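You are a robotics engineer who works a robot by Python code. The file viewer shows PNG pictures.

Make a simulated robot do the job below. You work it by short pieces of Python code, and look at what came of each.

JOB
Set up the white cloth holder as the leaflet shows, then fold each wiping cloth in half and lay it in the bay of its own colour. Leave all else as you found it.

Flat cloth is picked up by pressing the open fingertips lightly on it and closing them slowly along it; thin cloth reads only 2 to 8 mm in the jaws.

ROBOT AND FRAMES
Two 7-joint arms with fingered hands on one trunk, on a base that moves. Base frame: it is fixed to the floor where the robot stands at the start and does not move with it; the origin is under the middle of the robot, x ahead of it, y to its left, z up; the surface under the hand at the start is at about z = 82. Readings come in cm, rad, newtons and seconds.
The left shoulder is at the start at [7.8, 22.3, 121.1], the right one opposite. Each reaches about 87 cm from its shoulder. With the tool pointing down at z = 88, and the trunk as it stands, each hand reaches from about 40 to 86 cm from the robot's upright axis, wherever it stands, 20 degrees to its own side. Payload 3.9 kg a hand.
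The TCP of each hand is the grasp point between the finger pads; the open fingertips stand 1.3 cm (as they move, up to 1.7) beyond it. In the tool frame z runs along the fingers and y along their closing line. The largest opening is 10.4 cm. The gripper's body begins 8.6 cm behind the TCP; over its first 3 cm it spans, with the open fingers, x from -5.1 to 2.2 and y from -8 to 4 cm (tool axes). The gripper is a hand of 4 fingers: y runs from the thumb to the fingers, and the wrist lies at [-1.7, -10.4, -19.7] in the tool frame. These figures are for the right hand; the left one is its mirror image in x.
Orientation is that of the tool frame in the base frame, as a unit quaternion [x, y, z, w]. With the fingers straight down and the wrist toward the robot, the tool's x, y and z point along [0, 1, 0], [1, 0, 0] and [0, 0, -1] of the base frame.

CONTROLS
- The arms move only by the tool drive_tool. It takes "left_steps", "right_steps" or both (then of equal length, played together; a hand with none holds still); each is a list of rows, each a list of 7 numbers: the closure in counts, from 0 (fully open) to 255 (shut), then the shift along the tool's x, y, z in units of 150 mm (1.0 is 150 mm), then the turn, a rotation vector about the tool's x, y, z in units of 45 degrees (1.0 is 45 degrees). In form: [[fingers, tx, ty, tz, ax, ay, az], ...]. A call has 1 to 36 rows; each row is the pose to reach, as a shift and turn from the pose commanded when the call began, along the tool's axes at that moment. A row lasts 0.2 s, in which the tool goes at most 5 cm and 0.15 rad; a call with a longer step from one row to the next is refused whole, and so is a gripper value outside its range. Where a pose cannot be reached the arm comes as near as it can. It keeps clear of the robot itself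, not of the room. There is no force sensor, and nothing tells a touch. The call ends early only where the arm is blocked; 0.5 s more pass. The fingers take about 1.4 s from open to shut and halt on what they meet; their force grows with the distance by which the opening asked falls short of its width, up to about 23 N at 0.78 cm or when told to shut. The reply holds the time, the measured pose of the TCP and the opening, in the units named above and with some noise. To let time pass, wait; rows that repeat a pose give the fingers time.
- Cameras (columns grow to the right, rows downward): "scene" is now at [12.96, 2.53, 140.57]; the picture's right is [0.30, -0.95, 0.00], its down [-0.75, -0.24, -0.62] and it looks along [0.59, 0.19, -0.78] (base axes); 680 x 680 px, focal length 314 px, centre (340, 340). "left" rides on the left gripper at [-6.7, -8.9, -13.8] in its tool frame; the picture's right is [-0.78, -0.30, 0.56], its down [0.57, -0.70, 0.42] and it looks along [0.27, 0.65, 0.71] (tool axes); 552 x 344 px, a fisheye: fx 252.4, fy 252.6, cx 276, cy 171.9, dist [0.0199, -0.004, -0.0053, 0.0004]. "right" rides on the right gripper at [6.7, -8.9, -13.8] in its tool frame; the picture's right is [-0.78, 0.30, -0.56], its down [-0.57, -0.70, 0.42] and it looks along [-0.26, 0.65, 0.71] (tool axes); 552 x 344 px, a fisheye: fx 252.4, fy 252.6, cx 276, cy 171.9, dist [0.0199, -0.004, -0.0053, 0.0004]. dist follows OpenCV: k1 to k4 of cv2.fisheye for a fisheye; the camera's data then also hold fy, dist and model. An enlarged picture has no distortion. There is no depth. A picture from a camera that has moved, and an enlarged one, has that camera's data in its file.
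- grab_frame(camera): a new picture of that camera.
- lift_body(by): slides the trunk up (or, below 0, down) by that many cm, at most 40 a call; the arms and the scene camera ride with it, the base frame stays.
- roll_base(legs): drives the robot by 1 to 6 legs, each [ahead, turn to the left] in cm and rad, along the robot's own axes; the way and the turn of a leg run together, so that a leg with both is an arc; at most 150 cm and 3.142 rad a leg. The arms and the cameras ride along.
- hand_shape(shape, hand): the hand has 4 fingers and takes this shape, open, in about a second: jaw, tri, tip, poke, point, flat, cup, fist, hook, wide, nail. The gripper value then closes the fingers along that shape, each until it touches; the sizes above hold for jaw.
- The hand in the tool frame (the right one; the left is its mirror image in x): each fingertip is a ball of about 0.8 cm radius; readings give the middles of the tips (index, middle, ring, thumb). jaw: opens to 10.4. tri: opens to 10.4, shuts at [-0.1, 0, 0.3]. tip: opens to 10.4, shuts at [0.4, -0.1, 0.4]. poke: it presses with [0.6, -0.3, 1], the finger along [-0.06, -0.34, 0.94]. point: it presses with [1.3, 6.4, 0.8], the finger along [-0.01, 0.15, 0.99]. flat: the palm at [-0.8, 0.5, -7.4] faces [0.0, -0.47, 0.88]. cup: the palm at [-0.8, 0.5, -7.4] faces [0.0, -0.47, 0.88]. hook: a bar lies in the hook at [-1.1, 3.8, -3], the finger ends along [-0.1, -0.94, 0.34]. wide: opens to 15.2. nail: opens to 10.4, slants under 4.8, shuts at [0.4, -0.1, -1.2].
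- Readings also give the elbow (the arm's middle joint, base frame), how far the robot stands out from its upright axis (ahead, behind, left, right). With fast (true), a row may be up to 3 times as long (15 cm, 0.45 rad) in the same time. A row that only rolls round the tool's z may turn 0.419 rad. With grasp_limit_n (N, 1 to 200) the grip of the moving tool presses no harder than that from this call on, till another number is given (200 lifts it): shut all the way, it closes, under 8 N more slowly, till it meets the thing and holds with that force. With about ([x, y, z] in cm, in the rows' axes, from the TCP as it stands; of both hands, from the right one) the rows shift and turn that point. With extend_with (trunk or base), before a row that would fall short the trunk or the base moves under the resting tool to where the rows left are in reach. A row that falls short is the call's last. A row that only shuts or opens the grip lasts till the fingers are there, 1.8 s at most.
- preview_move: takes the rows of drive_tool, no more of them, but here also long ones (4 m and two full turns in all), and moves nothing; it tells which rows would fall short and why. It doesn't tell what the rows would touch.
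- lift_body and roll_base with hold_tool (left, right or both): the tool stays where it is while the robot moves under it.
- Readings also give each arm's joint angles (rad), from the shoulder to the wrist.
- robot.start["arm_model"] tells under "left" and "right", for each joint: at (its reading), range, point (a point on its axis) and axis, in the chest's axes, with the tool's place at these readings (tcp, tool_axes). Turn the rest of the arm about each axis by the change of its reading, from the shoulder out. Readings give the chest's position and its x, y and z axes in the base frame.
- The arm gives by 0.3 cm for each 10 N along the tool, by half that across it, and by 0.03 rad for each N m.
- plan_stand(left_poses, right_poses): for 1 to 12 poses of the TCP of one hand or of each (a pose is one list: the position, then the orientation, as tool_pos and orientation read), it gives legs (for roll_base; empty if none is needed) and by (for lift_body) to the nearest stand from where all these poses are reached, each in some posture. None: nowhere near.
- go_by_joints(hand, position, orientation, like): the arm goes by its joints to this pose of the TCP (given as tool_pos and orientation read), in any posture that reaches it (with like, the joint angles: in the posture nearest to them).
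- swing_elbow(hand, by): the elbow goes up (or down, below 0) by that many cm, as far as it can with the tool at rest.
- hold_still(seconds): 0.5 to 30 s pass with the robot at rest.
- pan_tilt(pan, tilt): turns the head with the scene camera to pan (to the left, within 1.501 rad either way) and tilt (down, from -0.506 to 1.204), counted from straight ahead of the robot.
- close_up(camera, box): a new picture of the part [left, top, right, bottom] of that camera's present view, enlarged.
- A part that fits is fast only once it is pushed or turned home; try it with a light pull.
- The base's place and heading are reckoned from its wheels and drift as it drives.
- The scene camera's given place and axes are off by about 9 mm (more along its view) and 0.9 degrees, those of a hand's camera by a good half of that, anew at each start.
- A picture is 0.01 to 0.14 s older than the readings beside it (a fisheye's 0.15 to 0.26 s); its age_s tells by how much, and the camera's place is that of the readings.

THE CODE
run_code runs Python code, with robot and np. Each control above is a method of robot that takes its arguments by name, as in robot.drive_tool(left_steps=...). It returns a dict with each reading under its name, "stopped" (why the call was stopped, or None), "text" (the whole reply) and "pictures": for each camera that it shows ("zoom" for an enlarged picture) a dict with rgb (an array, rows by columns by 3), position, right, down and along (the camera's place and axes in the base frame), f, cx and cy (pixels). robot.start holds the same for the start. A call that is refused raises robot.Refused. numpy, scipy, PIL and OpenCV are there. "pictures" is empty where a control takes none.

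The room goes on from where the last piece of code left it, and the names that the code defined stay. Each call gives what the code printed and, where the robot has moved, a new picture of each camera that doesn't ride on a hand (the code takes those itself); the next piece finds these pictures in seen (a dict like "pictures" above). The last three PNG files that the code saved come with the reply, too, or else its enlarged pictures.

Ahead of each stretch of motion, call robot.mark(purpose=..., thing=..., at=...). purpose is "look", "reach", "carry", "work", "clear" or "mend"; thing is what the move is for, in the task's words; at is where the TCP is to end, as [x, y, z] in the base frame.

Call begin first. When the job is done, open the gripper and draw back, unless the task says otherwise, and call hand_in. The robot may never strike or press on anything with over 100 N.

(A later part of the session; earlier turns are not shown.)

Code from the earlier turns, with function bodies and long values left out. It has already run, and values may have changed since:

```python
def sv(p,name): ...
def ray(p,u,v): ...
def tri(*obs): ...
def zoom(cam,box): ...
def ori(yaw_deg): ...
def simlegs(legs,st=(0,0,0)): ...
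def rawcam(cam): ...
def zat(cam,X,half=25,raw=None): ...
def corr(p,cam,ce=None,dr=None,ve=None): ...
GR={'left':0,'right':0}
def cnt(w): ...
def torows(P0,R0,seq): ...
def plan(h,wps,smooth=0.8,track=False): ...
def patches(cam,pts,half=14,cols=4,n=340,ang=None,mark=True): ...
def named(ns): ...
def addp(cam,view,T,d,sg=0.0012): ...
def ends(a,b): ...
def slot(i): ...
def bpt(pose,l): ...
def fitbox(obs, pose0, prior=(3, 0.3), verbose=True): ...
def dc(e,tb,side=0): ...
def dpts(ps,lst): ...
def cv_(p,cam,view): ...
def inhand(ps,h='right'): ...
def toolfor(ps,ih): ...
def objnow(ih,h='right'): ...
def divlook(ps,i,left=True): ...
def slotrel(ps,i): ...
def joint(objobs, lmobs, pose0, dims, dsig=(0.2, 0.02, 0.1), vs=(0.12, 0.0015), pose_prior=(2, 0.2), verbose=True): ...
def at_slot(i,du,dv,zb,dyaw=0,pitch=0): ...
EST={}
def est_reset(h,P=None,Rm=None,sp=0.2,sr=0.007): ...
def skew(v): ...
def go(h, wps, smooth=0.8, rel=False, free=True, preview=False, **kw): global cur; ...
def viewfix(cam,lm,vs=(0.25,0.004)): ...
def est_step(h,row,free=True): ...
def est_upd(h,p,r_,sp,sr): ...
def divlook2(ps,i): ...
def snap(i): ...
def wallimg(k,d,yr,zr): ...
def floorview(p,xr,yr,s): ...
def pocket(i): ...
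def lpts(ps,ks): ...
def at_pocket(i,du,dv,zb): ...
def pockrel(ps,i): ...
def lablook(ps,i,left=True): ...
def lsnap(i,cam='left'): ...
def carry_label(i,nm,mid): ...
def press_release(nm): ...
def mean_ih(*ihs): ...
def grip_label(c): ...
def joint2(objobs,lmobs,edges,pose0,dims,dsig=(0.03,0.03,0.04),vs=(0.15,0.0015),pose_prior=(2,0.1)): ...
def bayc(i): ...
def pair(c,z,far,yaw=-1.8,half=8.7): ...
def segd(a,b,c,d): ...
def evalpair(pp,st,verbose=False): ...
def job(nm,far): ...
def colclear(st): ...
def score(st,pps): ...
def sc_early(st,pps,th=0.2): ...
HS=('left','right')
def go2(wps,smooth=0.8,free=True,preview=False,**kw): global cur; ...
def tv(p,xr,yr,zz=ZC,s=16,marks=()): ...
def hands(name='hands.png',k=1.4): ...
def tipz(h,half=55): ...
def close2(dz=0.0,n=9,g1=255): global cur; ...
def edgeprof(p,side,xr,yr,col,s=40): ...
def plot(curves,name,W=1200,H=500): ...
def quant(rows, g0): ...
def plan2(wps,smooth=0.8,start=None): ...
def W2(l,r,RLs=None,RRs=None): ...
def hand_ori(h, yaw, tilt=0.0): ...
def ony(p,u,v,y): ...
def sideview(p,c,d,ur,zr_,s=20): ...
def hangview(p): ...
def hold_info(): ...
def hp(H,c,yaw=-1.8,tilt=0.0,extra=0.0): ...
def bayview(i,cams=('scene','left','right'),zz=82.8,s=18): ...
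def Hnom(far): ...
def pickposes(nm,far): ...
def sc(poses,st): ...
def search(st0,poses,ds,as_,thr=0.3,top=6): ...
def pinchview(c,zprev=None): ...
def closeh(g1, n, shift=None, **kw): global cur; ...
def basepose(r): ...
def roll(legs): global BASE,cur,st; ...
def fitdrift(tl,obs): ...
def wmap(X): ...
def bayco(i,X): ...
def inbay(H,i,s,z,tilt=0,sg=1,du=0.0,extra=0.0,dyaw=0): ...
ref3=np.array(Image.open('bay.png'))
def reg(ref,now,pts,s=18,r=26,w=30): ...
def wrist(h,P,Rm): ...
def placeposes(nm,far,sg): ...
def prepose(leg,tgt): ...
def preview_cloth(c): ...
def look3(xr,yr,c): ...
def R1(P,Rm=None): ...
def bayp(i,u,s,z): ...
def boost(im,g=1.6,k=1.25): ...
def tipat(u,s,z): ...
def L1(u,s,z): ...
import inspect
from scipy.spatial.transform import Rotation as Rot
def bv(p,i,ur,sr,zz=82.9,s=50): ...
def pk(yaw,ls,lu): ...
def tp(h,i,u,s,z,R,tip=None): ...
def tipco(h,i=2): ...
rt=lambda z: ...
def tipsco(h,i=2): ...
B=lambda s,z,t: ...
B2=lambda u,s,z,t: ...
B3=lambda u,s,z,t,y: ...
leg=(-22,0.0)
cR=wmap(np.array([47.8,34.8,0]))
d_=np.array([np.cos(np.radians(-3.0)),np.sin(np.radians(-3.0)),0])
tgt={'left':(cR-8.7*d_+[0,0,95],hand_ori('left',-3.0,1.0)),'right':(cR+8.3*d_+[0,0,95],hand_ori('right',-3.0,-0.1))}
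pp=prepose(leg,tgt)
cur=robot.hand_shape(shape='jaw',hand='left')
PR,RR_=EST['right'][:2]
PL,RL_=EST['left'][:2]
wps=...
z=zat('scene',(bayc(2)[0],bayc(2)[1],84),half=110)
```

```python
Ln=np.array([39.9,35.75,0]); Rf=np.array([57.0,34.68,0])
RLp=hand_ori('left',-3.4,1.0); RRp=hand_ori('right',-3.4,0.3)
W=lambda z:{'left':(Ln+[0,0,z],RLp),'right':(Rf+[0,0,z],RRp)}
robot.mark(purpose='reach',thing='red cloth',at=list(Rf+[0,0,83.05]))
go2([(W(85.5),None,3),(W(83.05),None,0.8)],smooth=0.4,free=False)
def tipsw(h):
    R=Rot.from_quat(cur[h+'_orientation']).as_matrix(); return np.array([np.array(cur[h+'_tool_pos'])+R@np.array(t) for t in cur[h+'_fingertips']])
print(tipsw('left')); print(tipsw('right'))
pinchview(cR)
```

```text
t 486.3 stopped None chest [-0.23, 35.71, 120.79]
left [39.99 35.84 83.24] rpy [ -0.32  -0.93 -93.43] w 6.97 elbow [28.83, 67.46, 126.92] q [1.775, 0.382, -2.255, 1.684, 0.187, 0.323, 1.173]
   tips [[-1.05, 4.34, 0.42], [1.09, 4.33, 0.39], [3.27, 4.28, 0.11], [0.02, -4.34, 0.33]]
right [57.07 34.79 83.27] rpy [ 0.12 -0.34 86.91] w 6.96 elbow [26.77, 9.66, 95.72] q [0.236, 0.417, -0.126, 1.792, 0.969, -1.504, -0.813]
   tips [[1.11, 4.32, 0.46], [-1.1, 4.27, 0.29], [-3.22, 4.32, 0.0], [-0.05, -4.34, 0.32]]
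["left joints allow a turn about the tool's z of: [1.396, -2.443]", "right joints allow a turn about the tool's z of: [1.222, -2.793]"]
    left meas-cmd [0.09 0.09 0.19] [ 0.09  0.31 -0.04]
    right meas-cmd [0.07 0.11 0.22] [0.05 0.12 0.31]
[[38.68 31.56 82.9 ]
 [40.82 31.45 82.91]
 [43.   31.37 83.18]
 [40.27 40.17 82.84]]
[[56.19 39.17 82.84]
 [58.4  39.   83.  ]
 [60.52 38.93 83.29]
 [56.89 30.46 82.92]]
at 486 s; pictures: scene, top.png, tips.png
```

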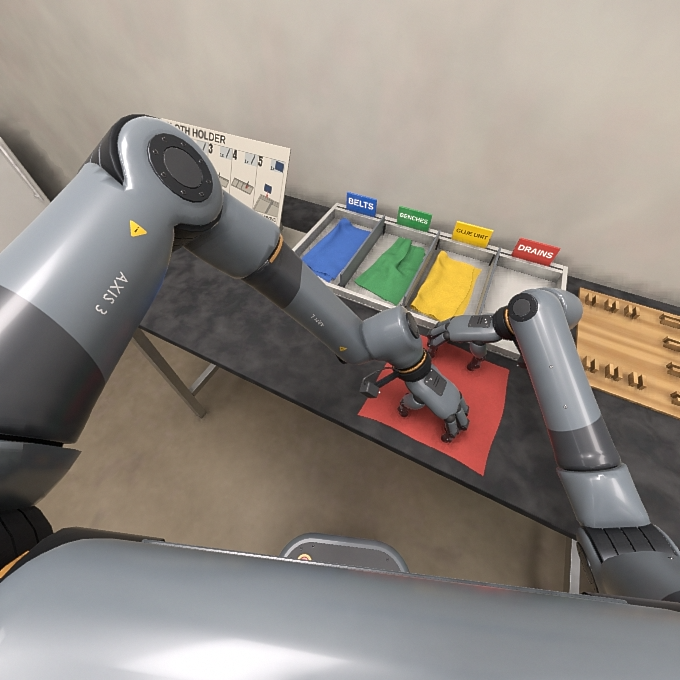

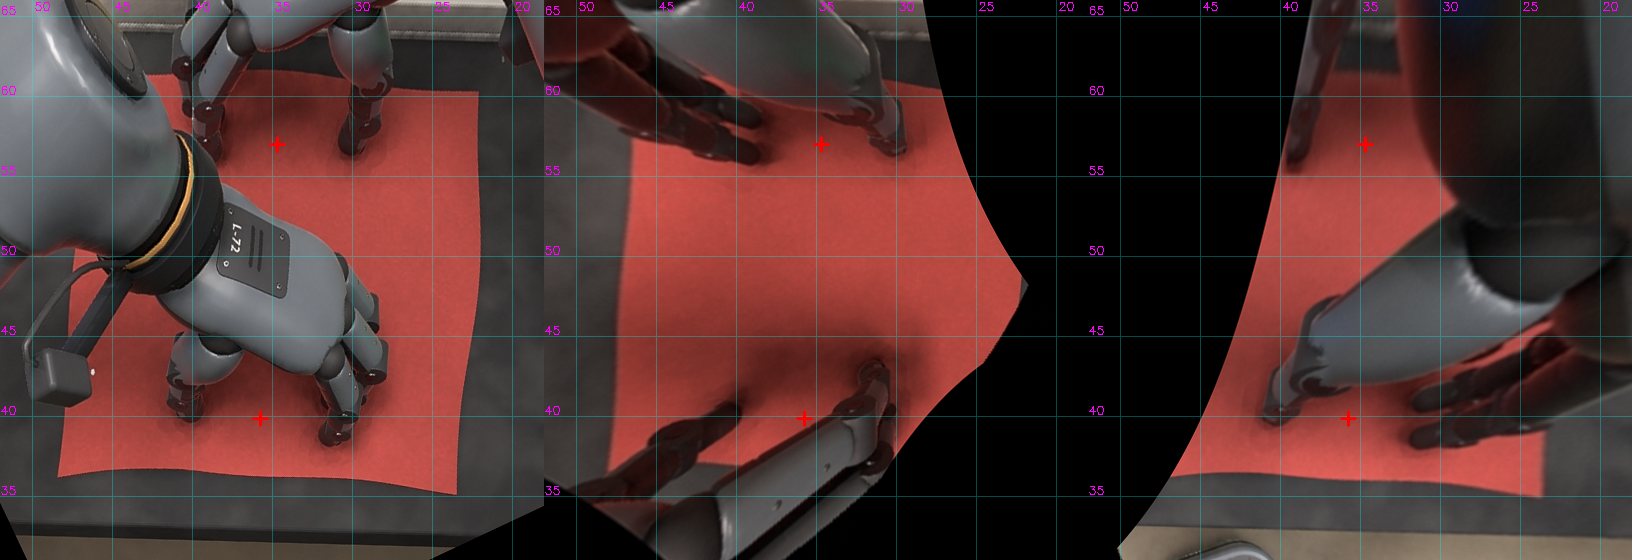

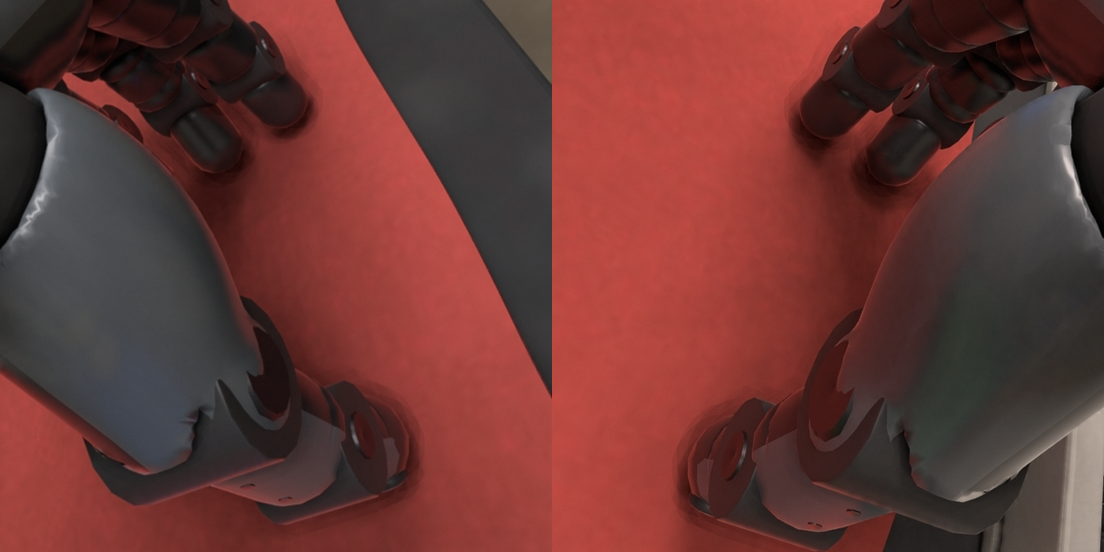

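```python
robot.mark(purpose='work',thing='red cloth',at=list(Rf+[0,0,83.05]))
closeh({'left':255,'right':255},16)
print(tipsw('left')); print(tipsw('right'))
pinchview(cR)
```

```text
t 494.1 stopped None chest [-0.16, 35.64, 120.82]
left [40.   35.85 83.21] rpy [ -0.32  -0.93 -93.43] w 0.91 elbow [28.68, 66.91, 127.39] q [1.777, 0.382, -2.255, 1.684, 0.187, 0.325, 1.173]
   tips [[-0.82, 1.17, 0.35], [1.05, 1.05, 0.31], [2.98, 0.96, 0.09], [-0.09, -0.27, -0.07]]
right [57.07 34.8  83.22] rpy [ 0.01 -0.34 86.91] w 1.05 elbow [26.72, 9.74, 95.54] q [0.234, 0.415, -0.126, 1.792, 0.969, -1.503, -0.813]
   tips [[0.77, 1.26, 0.33], [-1.09, 1.32, 0.32], [-3.0, 1.07, 0.13], [0.05, -0.32, -0.02]]
["left joints allow a turn about the tool's z of: [1.396, -2.443]", "right joints allow a turn about the tool's z of: [1.222, -2.793]"]
    left meas-cmd [0.1  0.1  0.16] [ 0.09  0.31 -0.04]
    right meas-cmd [0.07 0.12 0.17] [0.04 0.01 0.31]
[[39.11 34.73 82.88]
 [40.98 34.73 82.91]
 [42.92 34.71 83.12]
 [39.93 36.13 83.28]]
[[56.37 36.1  82.9 ]
 [58.23 36.06 82.91]
 [60.12 35.71 83.1 ]
 [57.   34.48 83.24]]
at 494 s; pictures: scene, top.png, tips.png
```

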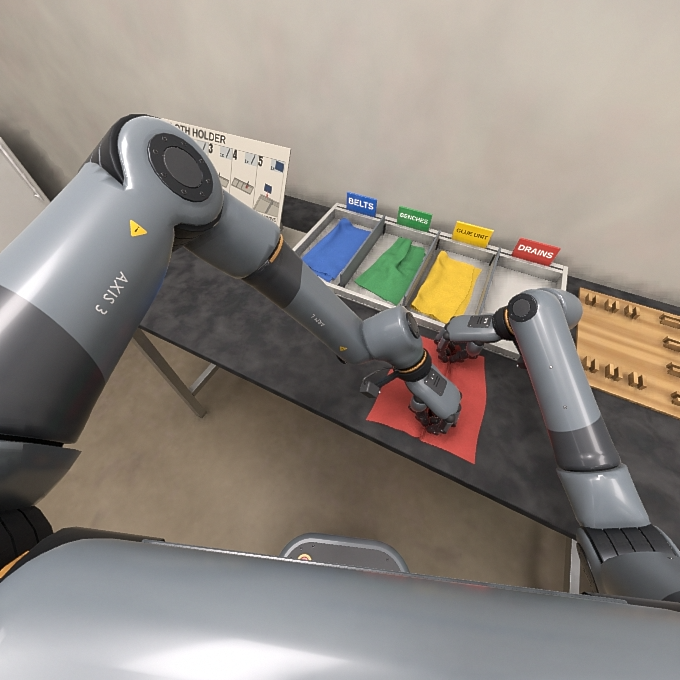

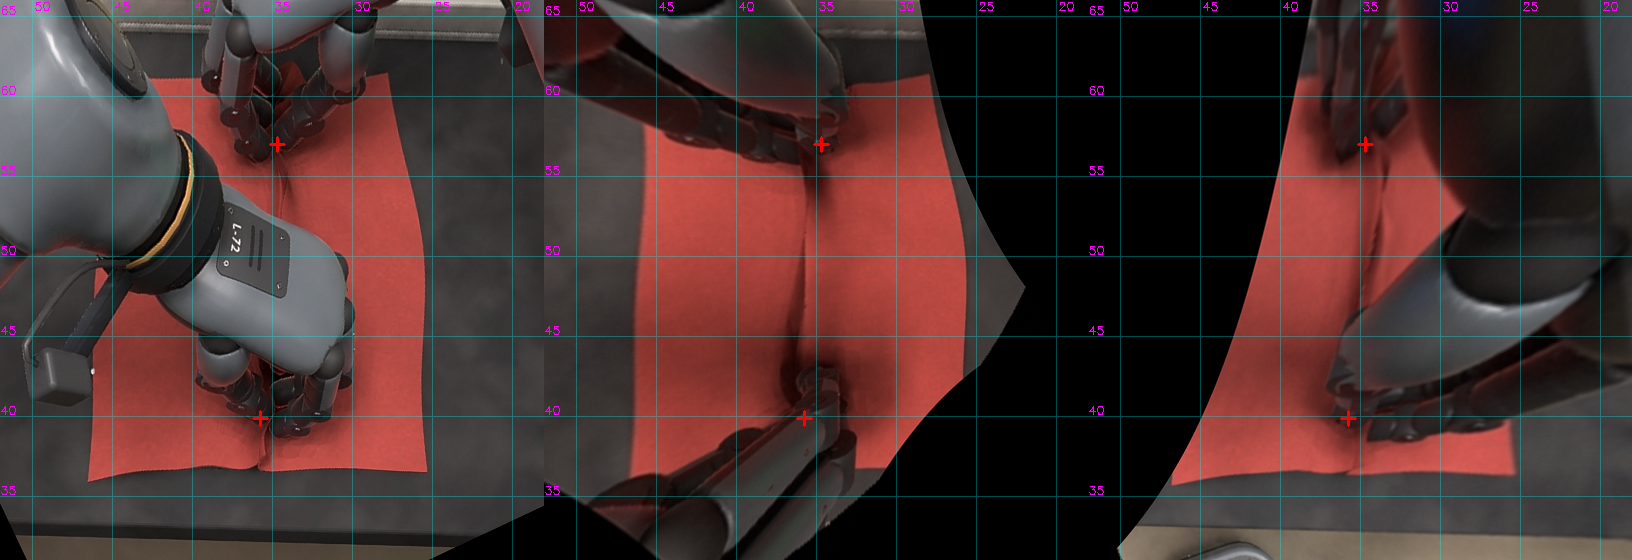

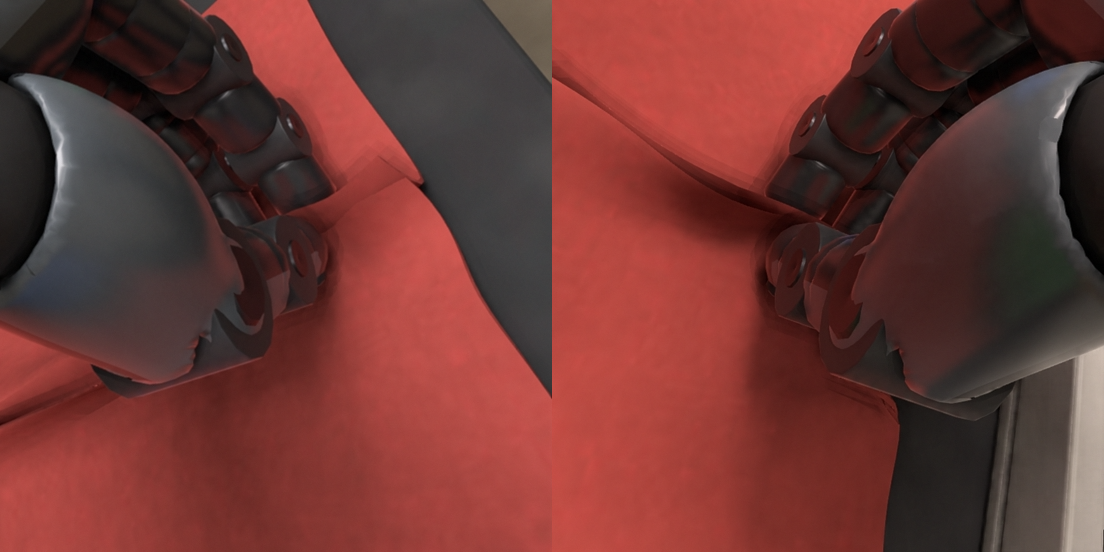

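```python
PL,RL_=EST['left'][:2]; PR,RR_=EST['right'][:2]
U=lambda dz:{'left':(PL+[0,0,dz],RL_),'right':(PR+[0,0,dz],RR_)}
robot.mark(purpose='work',thing='red cloth',at=list(PR+[0,0,18]))
go2([(U(1.5),None,0.7),(U(4.5),None,1.2)],smooth=0.3)
pinchview(cR)
```

```text
t 496.2 stopped None chest [-0.17, 35.58, 120.86]
left [40.09 35.94 87.58] rpy [ -0.32  -0.93 -93.43] w 0.67 elbow [27.51, 67.36, 130.99] q [1.888, 0.435, -2.248, 1.761, 0.194, 0.354, 1.225]
   tips [[-0.82, 1.17, 0.35], [1.07, 1.02, 0.29], [3.0, 0.87, 0.15], [-0.05, -0.11, -0.14]]
right [57.26 34.8  87.47] rpy [ 0.12 -0.11 86.91] w 0.8 elbow [28.01, 9.89, 96.33] q [0.274, 0.424, -0.087, 1.859, 0.988, -1.595, -0.749]
   tips [[0.77, 1.26, 0.33], [-1.16, 1.06, 0.26], [-3.05, 0.66, -0.11], [0.11, -0.44, -0.04]]
["left joints allow a turn about the tool's z of: [1.396, -2.443]", "right joints allow a turn about the tool's z of: [1.222, -2.793]"]
    left meas-cmd [0.19 0.19 0.03] [ 0.09  0.31 -0.04]
    right meas-cmd [ 0.26  0.12 -0.08] [-0.18  0.13  0.31]
at 496 s; pictures: scene, top.png, tips.png
```

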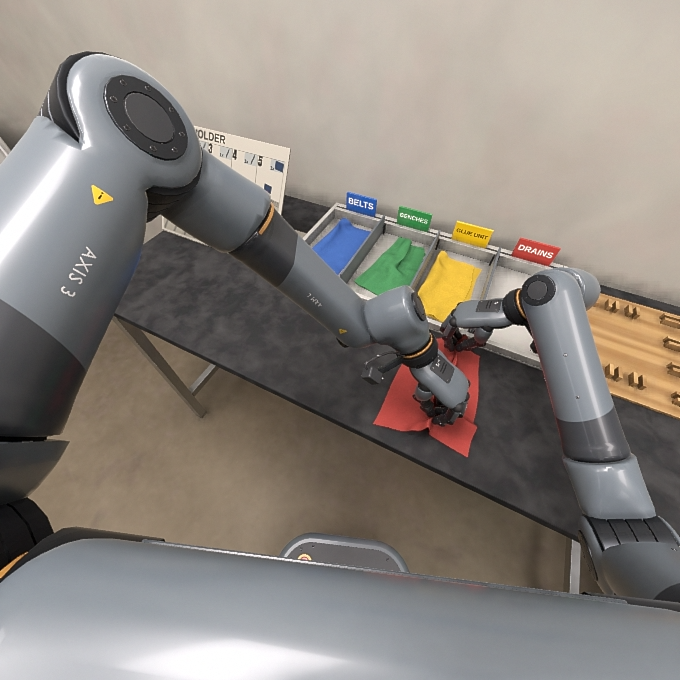

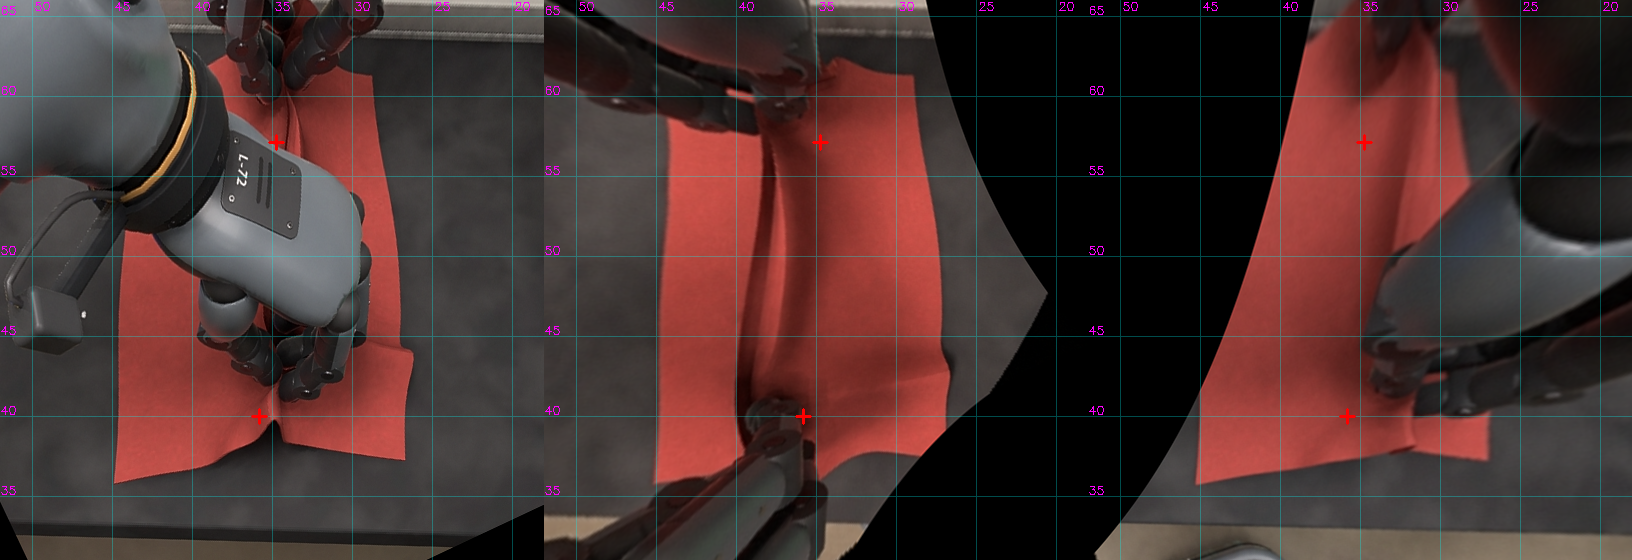

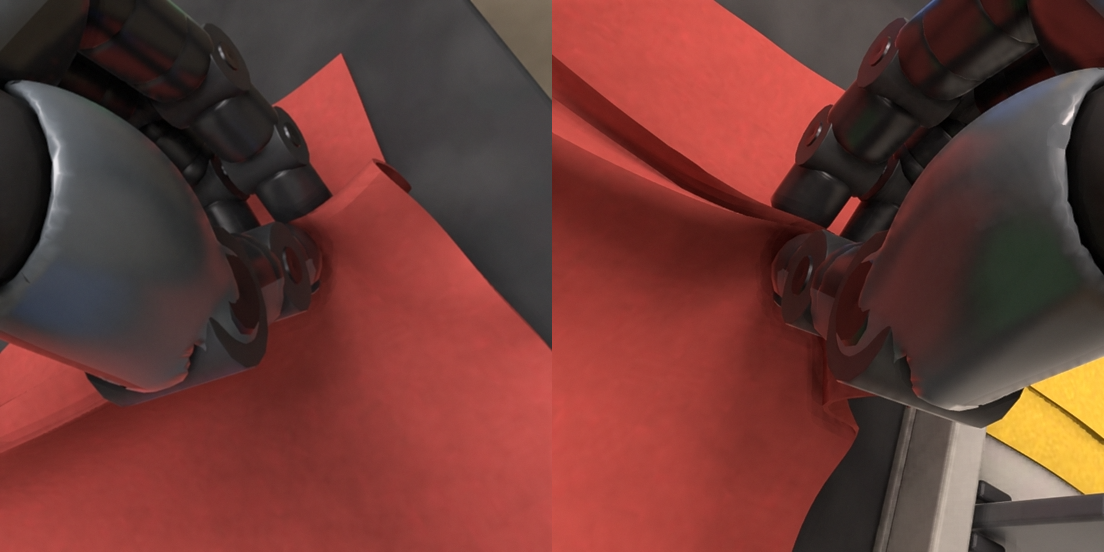

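```python
go2([(U(10),None,1.6),(U(18),None,2.2)],smooth=0.3)
H=hold_info(); print(H['D'],H['ly'])
c=(EST['left'][0]+EST['right'][0])/2
zq=corr(zat('scene',c-[0,0,6],half=90),'scene'); sv(zq,'z.png'); hands(k=1.7)
sv(np.hstack([hangview(corr(rawcam('left'),'left')),hangview(corr(rawcam('right'),'right'))]),'hang.png')
BASE=basepose(cur)
r=search(tuple(BASE),placeposes('red','right',-1),[20,22,24,26],[-0.45,-0.4,-0.35,-0.3,-0.25],0.3,top=50)
for x in sorted(r,key=lambda x:-x[3])[:8]: print(x,colclear(tuple(x[4])))
```

```text
t 498.6 stopped None chest [-0.17, 35.59, 120.82]
left [ 39.9   35.81 101.16] rpy [ -0.32  -0.93 -93.43] w 0.67 elbow [23.0, 67.15, 140.67] q [2.225, 0.583, -2.238, 1.892, 0.22, 0.534, 1.396]
   tips [[-0.82, 1.17, 0.35], [1.07, 1.02, 0.29], [3.0, 0.7, 0.13], [-0.05, -0.11, -0.14]]
right [ 57.33  34.87 101.17] rpy [ 0.   -0.11 86.91] w 0.8 elbow [33.75, 7.88, 101.17] q [0.468, 0.593, -0.037, 1.991, 1.218, -1.756, -0.482]
   tips [[0.77, 1.26, 0.33], [-1.16, 1.06, 0.26], [-3.05, 0.66, -0.11], [0.11, -0.44, -0.04]]
["left joints allow a turn about the tool's z of: [1.396, -2.269]", "right joints allow a turn about the tool's z of: [1.222, -2.793]"]
    left meas-cmd [0.   0.06 0.11] [ 0.09  0.31 -0.04]
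    right meas-cmd [0.33 0.19 0.12] [-0.19  0.01  0.31]
17.227490426437733 -3.4121955974107303
(32.25, 26, -0.25, np.float64(0.52), array([25.19, 41.03,  0.09])) 9.229728819818785
(33.5, 26, -0.3, np.float64(0.52), array([25.28, 40.39,  0.04])) 9.684341618129803
(34.75, 26, -0.35, np.float64(0.52), array([25.36, 39.74, -0.01])) 10.141865199908839
(30.25, 24, -0.25, np.float64(0.5), array([23.24, 40.61,  0.09])) 11.166708819818787
(31.5, 24, -0.3, np.float64(0.5), array([23.33, 40.02,  0.04])) 11.622871618129807
(32.75, 24, -0.35, np.float64(0.5), array([23.4 , 39.42, -0.01])) 12.091945199908839
(34.0, 24, -0.4, np.float64(0.5), array([23.45, 38.83, -0.06])) 11.93472029732025
(28.25, 22, -0.25, np.float64(0.49), array([21.29, 40.19,  0.09])) 13.103688819818785
at 499 s; pictures: scene, z.png, hands.png, hang.png
```

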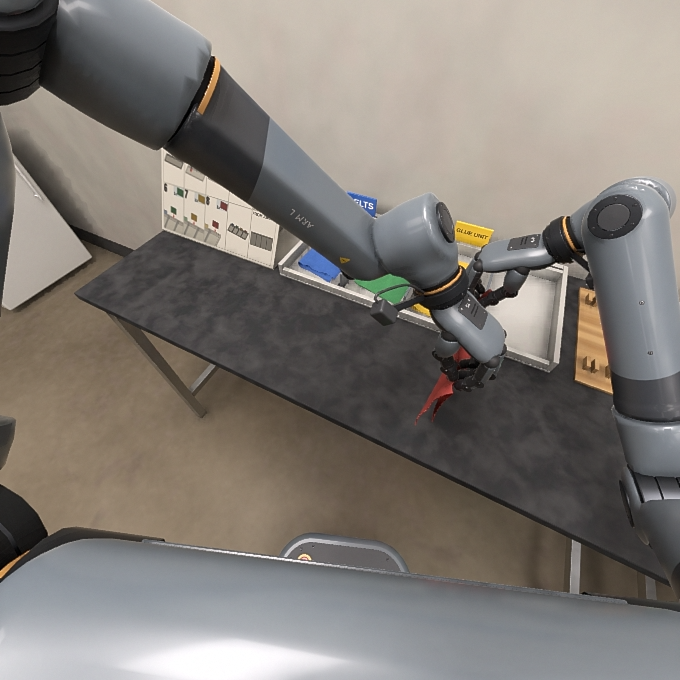

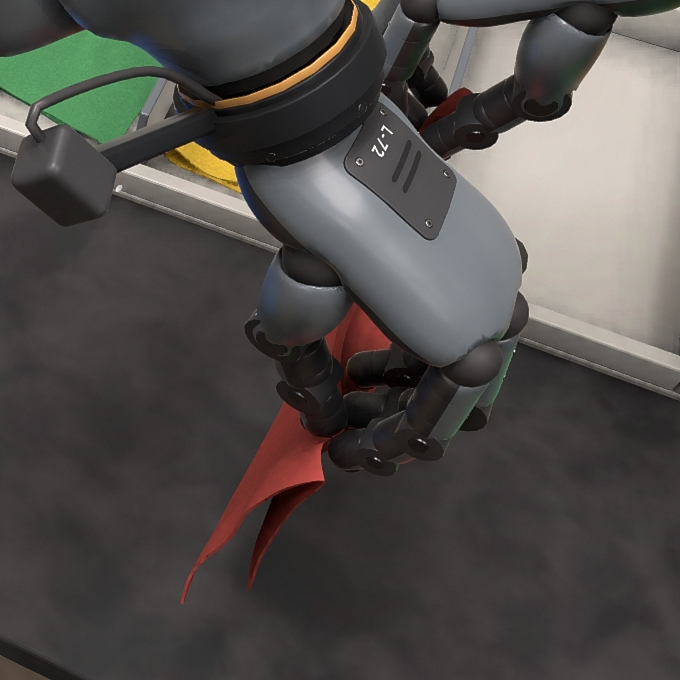

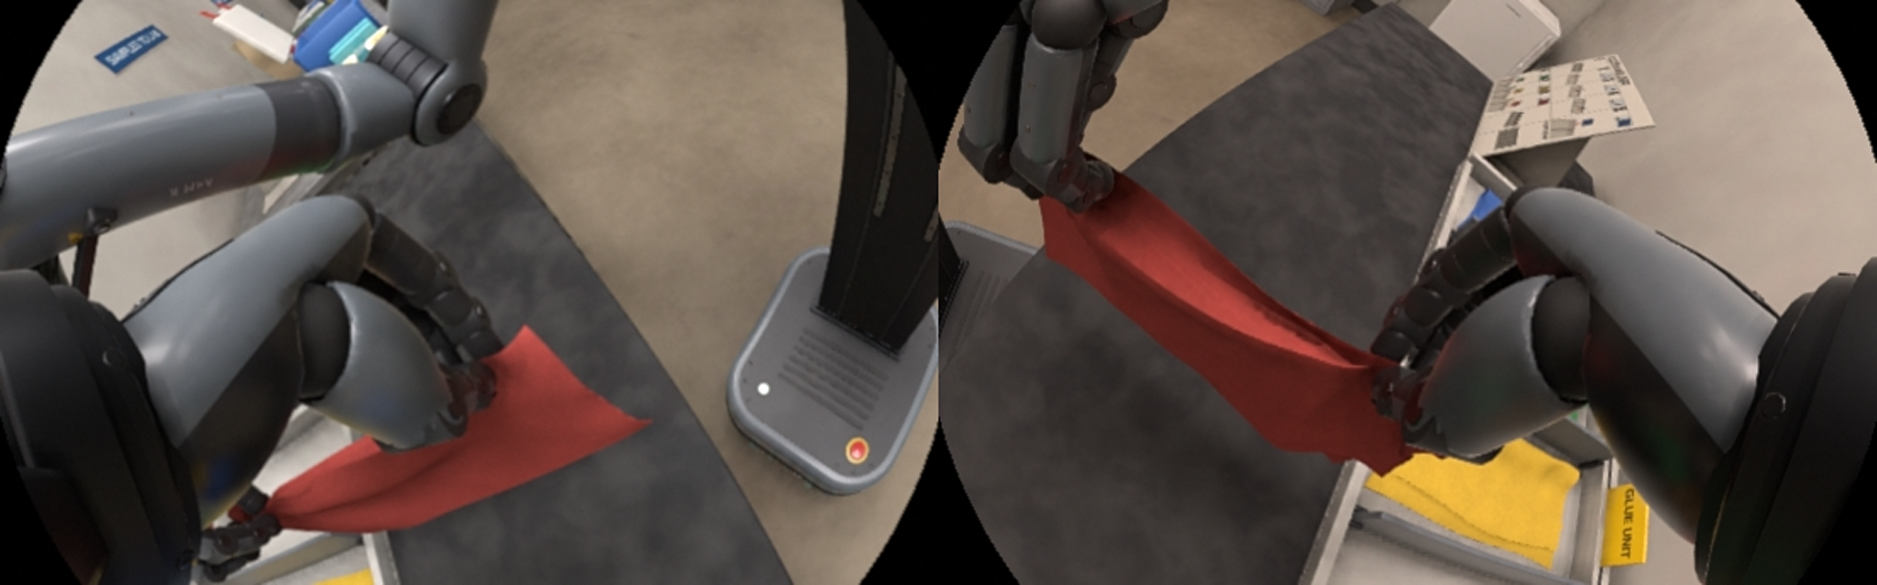

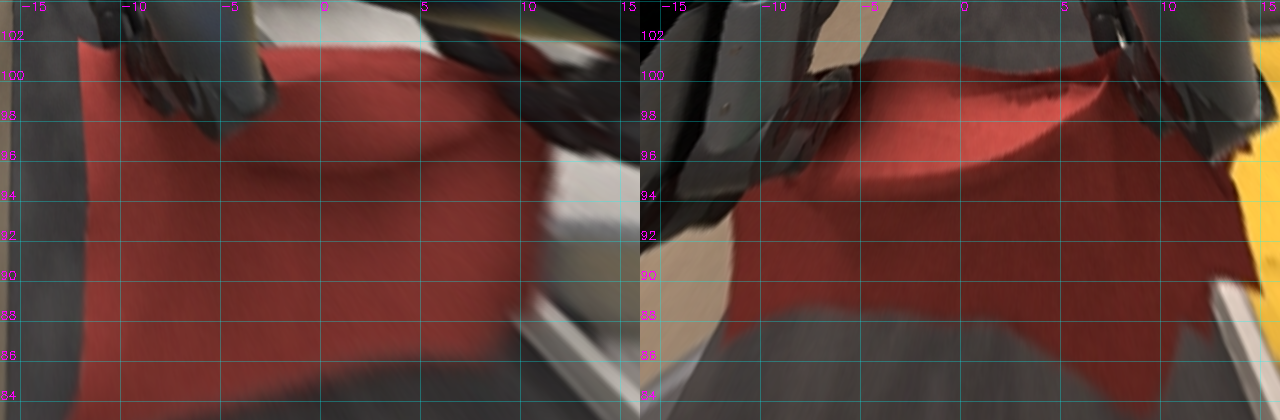

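```python
leg=(22,-0.25)
tg=inbay(H,4,3.2,105.5,0,-1,-0.1)
pp=prepose(leg,tg); print({h:(tg[h][0].round(1),pp[h][0].round(1)) for h in HS})
seq=go2([(pp,None,2.0)],preview=True)
st1=tuple(simlegs([leg],BASE))+(121,)
for s,z,t in [(3.2,105.5,0),(0.3,95,0),(4.7,89.4,11),(10,85.4,20),(12.7,85.4,27)]:
    print(s,z,t,evalpair(inbay(H,4,s,z,t,-1,-0.1),st1,verbose=True))
```

```text
{'left': (array([ 70.9,  28.3, 105.5]), array([ 50.9,  36.3, 105.5])), 'right': (array([ 88.1,  27.8, 105.5]), array([ 67.7,  40.1, 105.5]))}
10 every row is in reach
left fingertips at the last pose, as now bent (base frame): [[50.4, 34.9, 105.2], [52.2, 35.5, 105.2], [54.0, 36.2, 105.5], [50.9, 36.3, 105.6]]
right fingertips at the last pose, as now bent (base frame): [[66.6, 40.9, 105.2], [68.5, 41.2, 105.2], [70.4, 41.3, 105.5], [67.6, 39.5, 105.5]]
     left [ 1.23  0.41 -0.89  1.7   1.5  -1.29 -0.29] err 0.00 mg 0.72 el [ 55.88  68.26 114.98] body 32.9 dd 22.2
     right [ 1.1   0.84 -0.6   1.29  1.73 -1.52 -0.87] err 0.00 mg 0.48 el [ 57.2    5.57 116.96] body 48.8 dd 22.2
3.2 105.5 0 0.4824560085729951
     left [ 0.99  0.41 -0.93  1.72  1.34 -1.23 -0.42] err 0.00 mg 0.78 el [ 52.7   70.08 108.26] body 33.2 dd 23.2
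     right [ 0.94  0.67 -0.57  1.25  1.54 -1.43 -0.94] err 0.00 mg 0.58 el [ 56.56   8.21 111.03] body 48.6 dd 23.2
0.3 95 0 0.5787864423349228
     left [ 0.83  0.29 -0.91  1.6   1.3  -1.06 -0.59] err 0.00 mg 0.69 el [ 50.    67.61 103.4 ] body 33.1 dd 23.1
     right [ 0.93  0.68 -0.68  1.2   1.42 -1.43 -0.98] err 0.00 mg 0.58 el [ 56.24   8.06 110.47] body 48.6 dd 23.1
4.7 89.4 11 0.5817794008360492
     left [ 0.8   0.17 -0.96  1.41  1.4  -0.86 -0.78] err 0.00 mg 0.57 el [ 49.37  64.42 102.16] body 32.8 dd 22.9
     right [ 0.9   0.69 -0.74  1.14  1.32 -1.43 -1.02] err 0.00 mg 0.58 el [ 55.78   7.72 109.86] body 48.7 dd 22.9
10 85.4 20 0.5730858918844851
     left [ 0.8   0.12 -0.95  1.33  1.53 -0.78 -0.93] err 0.00 mg 0.52 el [ 49.12  62.97 101.83] body 32.7 dd 22.9
     right [ 0.93  0.72 -0.82  1.14  1.28 -1.45 -1.  ] err 0.00 mg 0.56 el [ 55.96   7.3  110.64] body 48.7 dd 22.9
12.7 85.4 27 0.5205258900078504
at 499 s; pictures: scene
```

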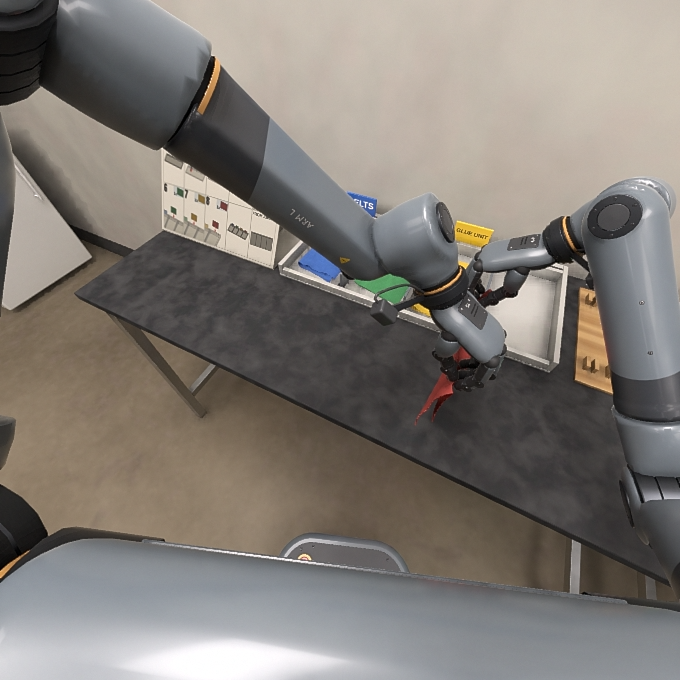

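```python
robot.mark(purpose='carry',thing='red cloth',at=list(tg['right'][0]))
go2([(pp,None,2.0)],smooth=0.7)
roll([leg])
c=(EST['left'][0]+EST['right'][0])/2
zq=corr(zat('scene',c-[0,0,12],half=130),'scene'); sv(zq,'z.png'); hands(k=1.7)
b3=bayview(3,('scene',)); sv(np.hstack([ref3,b3,bayview(4)]),'bay.png')
```

```text
t 501.9 stopped None chest [-0.17, 35.47, 120.76]
left [ 50.8   36.22 105.5 ] rpy [  0.03  -0.81 -77.6 ] w 0.67 elbow [24.18, 63.87, 140.75] q [2.257, 0.464, -2.297, 1.564, 0.335, 0.627, 1.595]
   tips [[-0.82, 1.17, 0.35], [1.07, 1.02, 0.29], [3.0, 0.7, 0.13], [-0.05, -0.11, -0.14]]
right [ 67.47  40.04 105.58] rpy [ -0.37  -0.19 102.4 ] w 0.8 elbow [42.66, 15.1, 111.13] q [0.976, 0.586, -0.216, 1.3, 1.361, -1.763, -0.869]
   tips [[0.77, 1.26, 0.33], [-1.16, 1.06, 0.26], [-3.05, 0.66, -0.11], [0.11, -0.44, -0.04]]
["left joints allow a turn about the tool's z of: [1.222, -1.047]", "right joints allow a turn about the tool's z of: [1.222, -0.698]"]
    left meas-cmd [-0.06 -0.13  0.  ] [ 0.2  -0.03 -0.12]
    right meas-cmd [-0.2  -0.04  0.08] [ 0.01 -0.39 -0.22]
t 504.3 stopped None chest [20.21, 39.92, 120.82]
left [ 70.1   28.12 105.56] rpy [  0.01  -0.8  -91.83] w 0.67 elbow [50.66, 61.69, 141.03] q [2.257, 0.466, -2.299, 1.564, 0.335, 0.628, 1.593]
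   tips [[-0.82, 1.17, 0.35], [1.07, 1.02, 0.29], [3.0, 0.7, 0.13], [-0.05, -0.11, -0.14]]
right [ 86.87  27.59 105.42] rpy [-0.11 -0.23 88.28] w 0.8 elbow [56.52, 9.95, 111.26] q [0.977, 0.586, -0.216, 1.299, 1.363, -1.765, -0.867]
   tips [[0.77, 1.26, 0.33], [-1.16, 1.06, 0.26], [-3.05, 0.66, -0.11], [0.11, -0.44, -0.04]]
base [20.21 39.92  0.09] planned [21.29 40.19  0.09]
   left meas-pred [ 0.25 -0.01  0.06]
   right meas-pred [-0.16 -0.08 -0.1 ]
at 506 s; pictures: scene, z.png, hands.png
```

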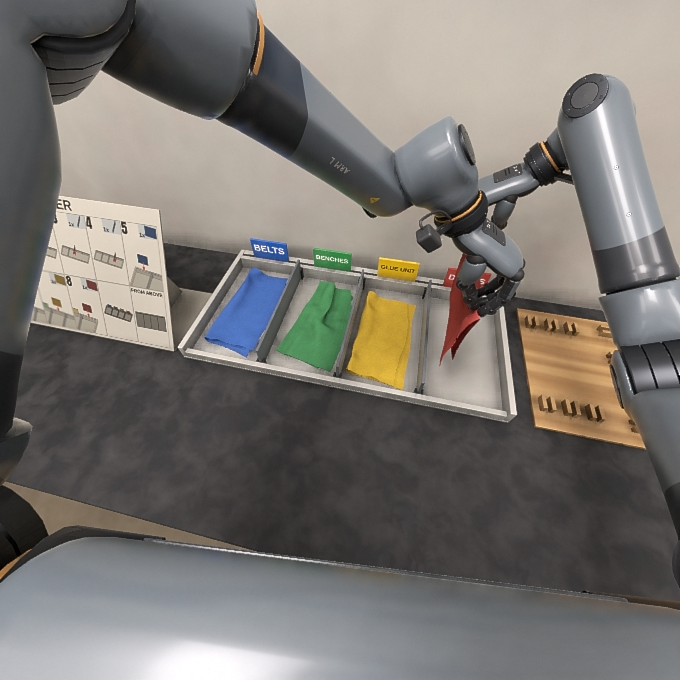

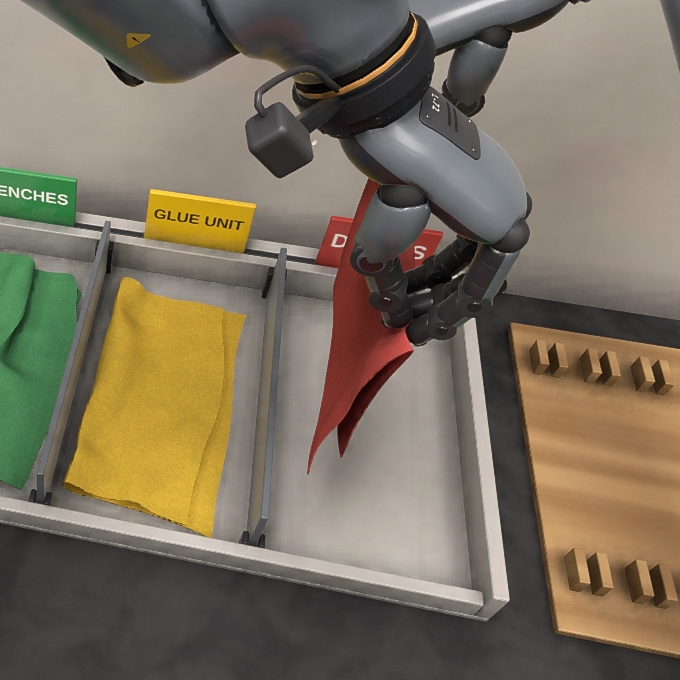

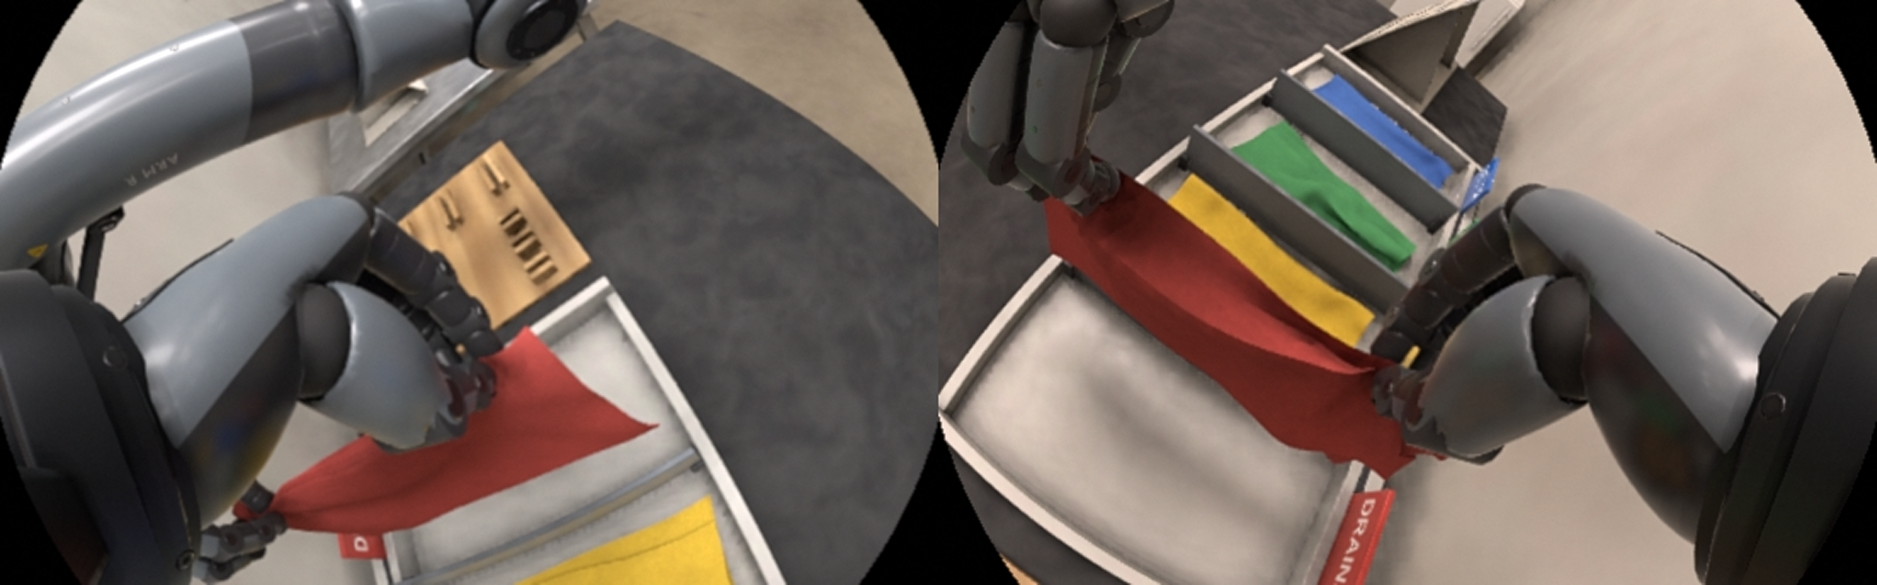

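```python
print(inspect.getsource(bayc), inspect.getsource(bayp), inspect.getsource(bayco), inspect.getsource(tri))
b3=bayview(3,('scene',)); print(reg(ref3,b3,[(313,114),(298,563),(76,524),(95,72)]))
sv(np.hstack([ref3,b3,bayview(4,('scene',))]),'bay.png')
c=(EST['left'][0]+EST['right'][0])/2
zl=corr(zat('left',c-[0,0,8],half=130),'left'); zr=corr(zat('right',c+[3,0,-8],half=110),'right')
sv(np.hstack([boost(zl['rgb'],1.3,1),boost(zr['rgb'],1.5,1)]),'a.png'); print(zl['rgb'].shape,zr['rgb'].shape)
```

```text
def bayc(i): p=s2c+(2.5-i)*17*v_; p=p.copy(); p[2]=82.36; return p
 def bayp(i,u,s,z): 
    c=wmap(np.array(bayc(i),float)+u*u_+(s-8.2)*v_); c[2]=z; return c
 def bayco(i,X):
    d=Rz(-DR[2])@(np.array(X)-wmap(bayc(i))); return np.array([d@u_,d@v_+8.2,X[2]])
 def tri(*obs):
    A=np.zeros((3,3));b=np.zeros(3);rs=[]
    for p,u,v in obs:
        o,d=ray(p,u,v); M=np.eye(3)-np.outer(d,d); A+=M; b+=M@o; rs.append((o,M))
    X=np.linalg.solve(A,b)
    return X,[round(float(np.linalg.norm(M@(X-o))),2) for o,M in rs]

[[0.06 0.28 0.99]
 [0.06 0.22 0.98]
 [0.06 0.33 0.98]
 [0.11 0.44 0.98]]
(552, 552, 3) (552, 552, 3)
at 506 s; pictures: bay.png, a.png
```

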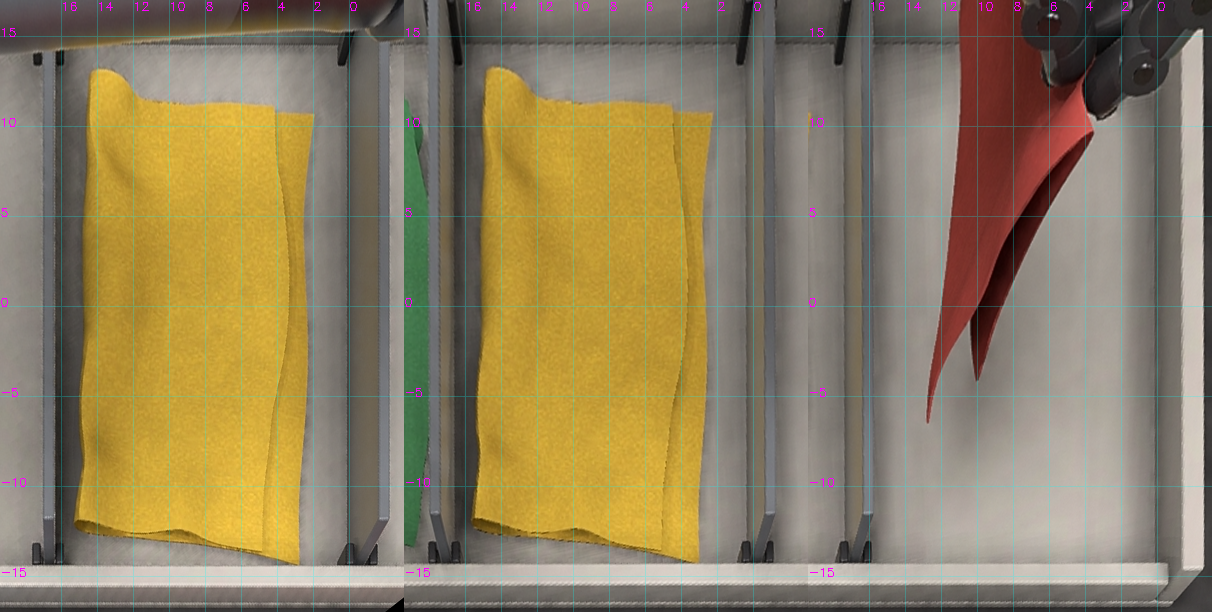

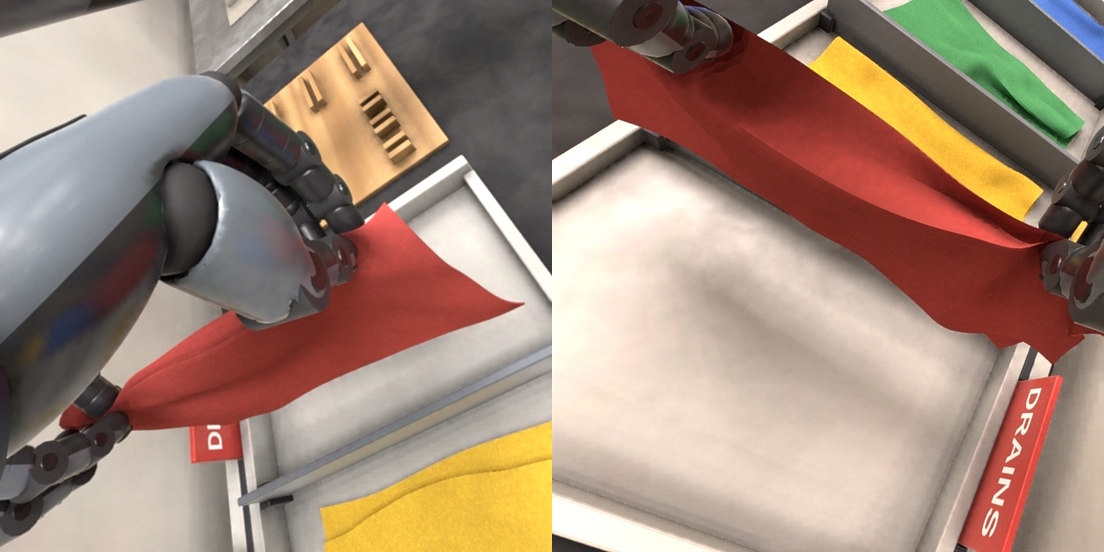

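```python
DR=np.array([0.07,0.32,0.])
A,e=tri((zq,308,474),(zl,525,303)); print('left flap near',bayco(4,A),e)
B_,e=tri((zq,342,458),(zr,62,118)); print('right flap near',bayco(4,B_),e)
print('hands',bayco(4,EST['left'][0]),bayco(4,EST['right'][0]))
for nm,(uu,vv) in {'far1':(500,363),'far2':(452,348),'far3':(530,335),'bend':(390,327)}.items():
    o,d=ray(zr,uu,vv)
    print(nm,[bayco(4,o+d*(z-o[2])/d[2]).round(1) for z in (98,96.5,95,93.5)])
o,d=ray(zl,190,428); print('left far',[bayco(4,o+d*(z-o[2])/d[2]).round(1) for z in (98,96.5,95,93.5)])
o,d=ray(zl,243,420); print('left far2',[bayco(4,o+d*(z-o[2])/d[2]).round(1) for z in (98,96.5,95,93.5)])
```

```text
left flap near [-14.36  15.23  93.96] [0.2, 0.2]
right flap near [-11.79  12.6   93.09] [0.07, 0.07]
hands [ -9.44  13.02 105.5 ] [  7.45  13.04 105.51]
far1 [array([12.2, 11.4, 98. ]), array([13. , 11.9, 96.5]), array([13.8, 12.5, 95. ]), array([14.6, 13. , 93.5])]
far2 [array([ 9.4, 10.9, 98. ]), array([10. , 11.3, 96.5]), array([10.6, 11.8, 95. ]), array([11.1, 12.3, 93.5])]
far3 [array([13.5, 13.6, 98. ]), array([14.4, 14.3, 96.5]), array([15.2, 14.9, 95. ]), array([16.1, 15.6, 93.5])]
bend [array([ 6.1, 10.3, 98. ]), array([ 6.5, 10.7, 96.5]), array([ 6.8, 11.2, 95. ]), array([ 7.1, 11.6, 93.5])]
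left far [array([ 8.6, 13.7, 98. ]), array([10.4, 13.1, 96.5]), array([12.1, 12.5, 95. ]), array([13.9, 11.9, 93.5])]
left far2 [array([ 3.8, 14.9, 98. ]), array([ 5.2, 14.4, 96.5]), array([ 6.6, 13.9, 95. ]), array([ 8. , 13.4, 93.5])]
at 506 s; pictures: none, as the robot has not moved
```

```python
H=hold_info(); DU=-0.3
I4=lambda s,z,t=0,**k:inbay(H,4,s,z,t,-1,DU,**k)
robot.mark(purpose='carry',thing='red cloth',at=list(I4(0.3,94,1)['right'][0]))
go2([(I4(3.6,101),None,1.5),(I4(2.9,98.3),None,1.2),(I4(0.4,96.3),None,1.0),(I4(0.4,94,1),None,1.0)],smooth=0.5)
c=(EST['left'][0]+EST['right'][0])/2
zq=corr(zat('scene',bayp(4,-2,10,88),half=85),'scene'); sv(zq,'z.png'); hands(k=1.7)
```

```text
t 508.8 stopped None chest [20.25, 39.89, 120.82]
left [70.74 31.01 93.95] rpy [  0.14  -1.72 -91.95] w 0.67 elbow [54.47, 63.74, 133.51] q [1.974, 0.461, -2.281, 1.55, 0.291, 0.471, 1.41]
   tips [[-0.82, 1.17, 0.35], [1.07, 1.02, 0.29], [3.0, 0.7, 0.13], [-0.05, -0.11, -0.14]]
right [87.79 30.6  93.93] rpy [-0.12  0.69 88.28] w 0.8 elbow [55.24, 12.06, 107.72] q [0.885, 0.483, -0.321, 1.189, 1.26, -1.578, -0.993]
   tips [[0.77, 1.26, 0.33], [-1.16, 1.06, 0.26], [-3.05, 0.66, -0.11], [0.11, -0.44, -0.04]]
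["left joints allow a turn about the tool's z of: [1.396, -2.094]", "right joints allow a turn about the tool's z of: [1.222, -0.524]"]
    left meas-cmd [-0.07 -0.07 -0.05] [ 0.22 -0.18 -0.11]
    right meas-cmd [ 0.09  0.05 -0.07] [ 0.06 -0.07  0.01]
at 509 s; pictures: scene, z.png, hands.png
```

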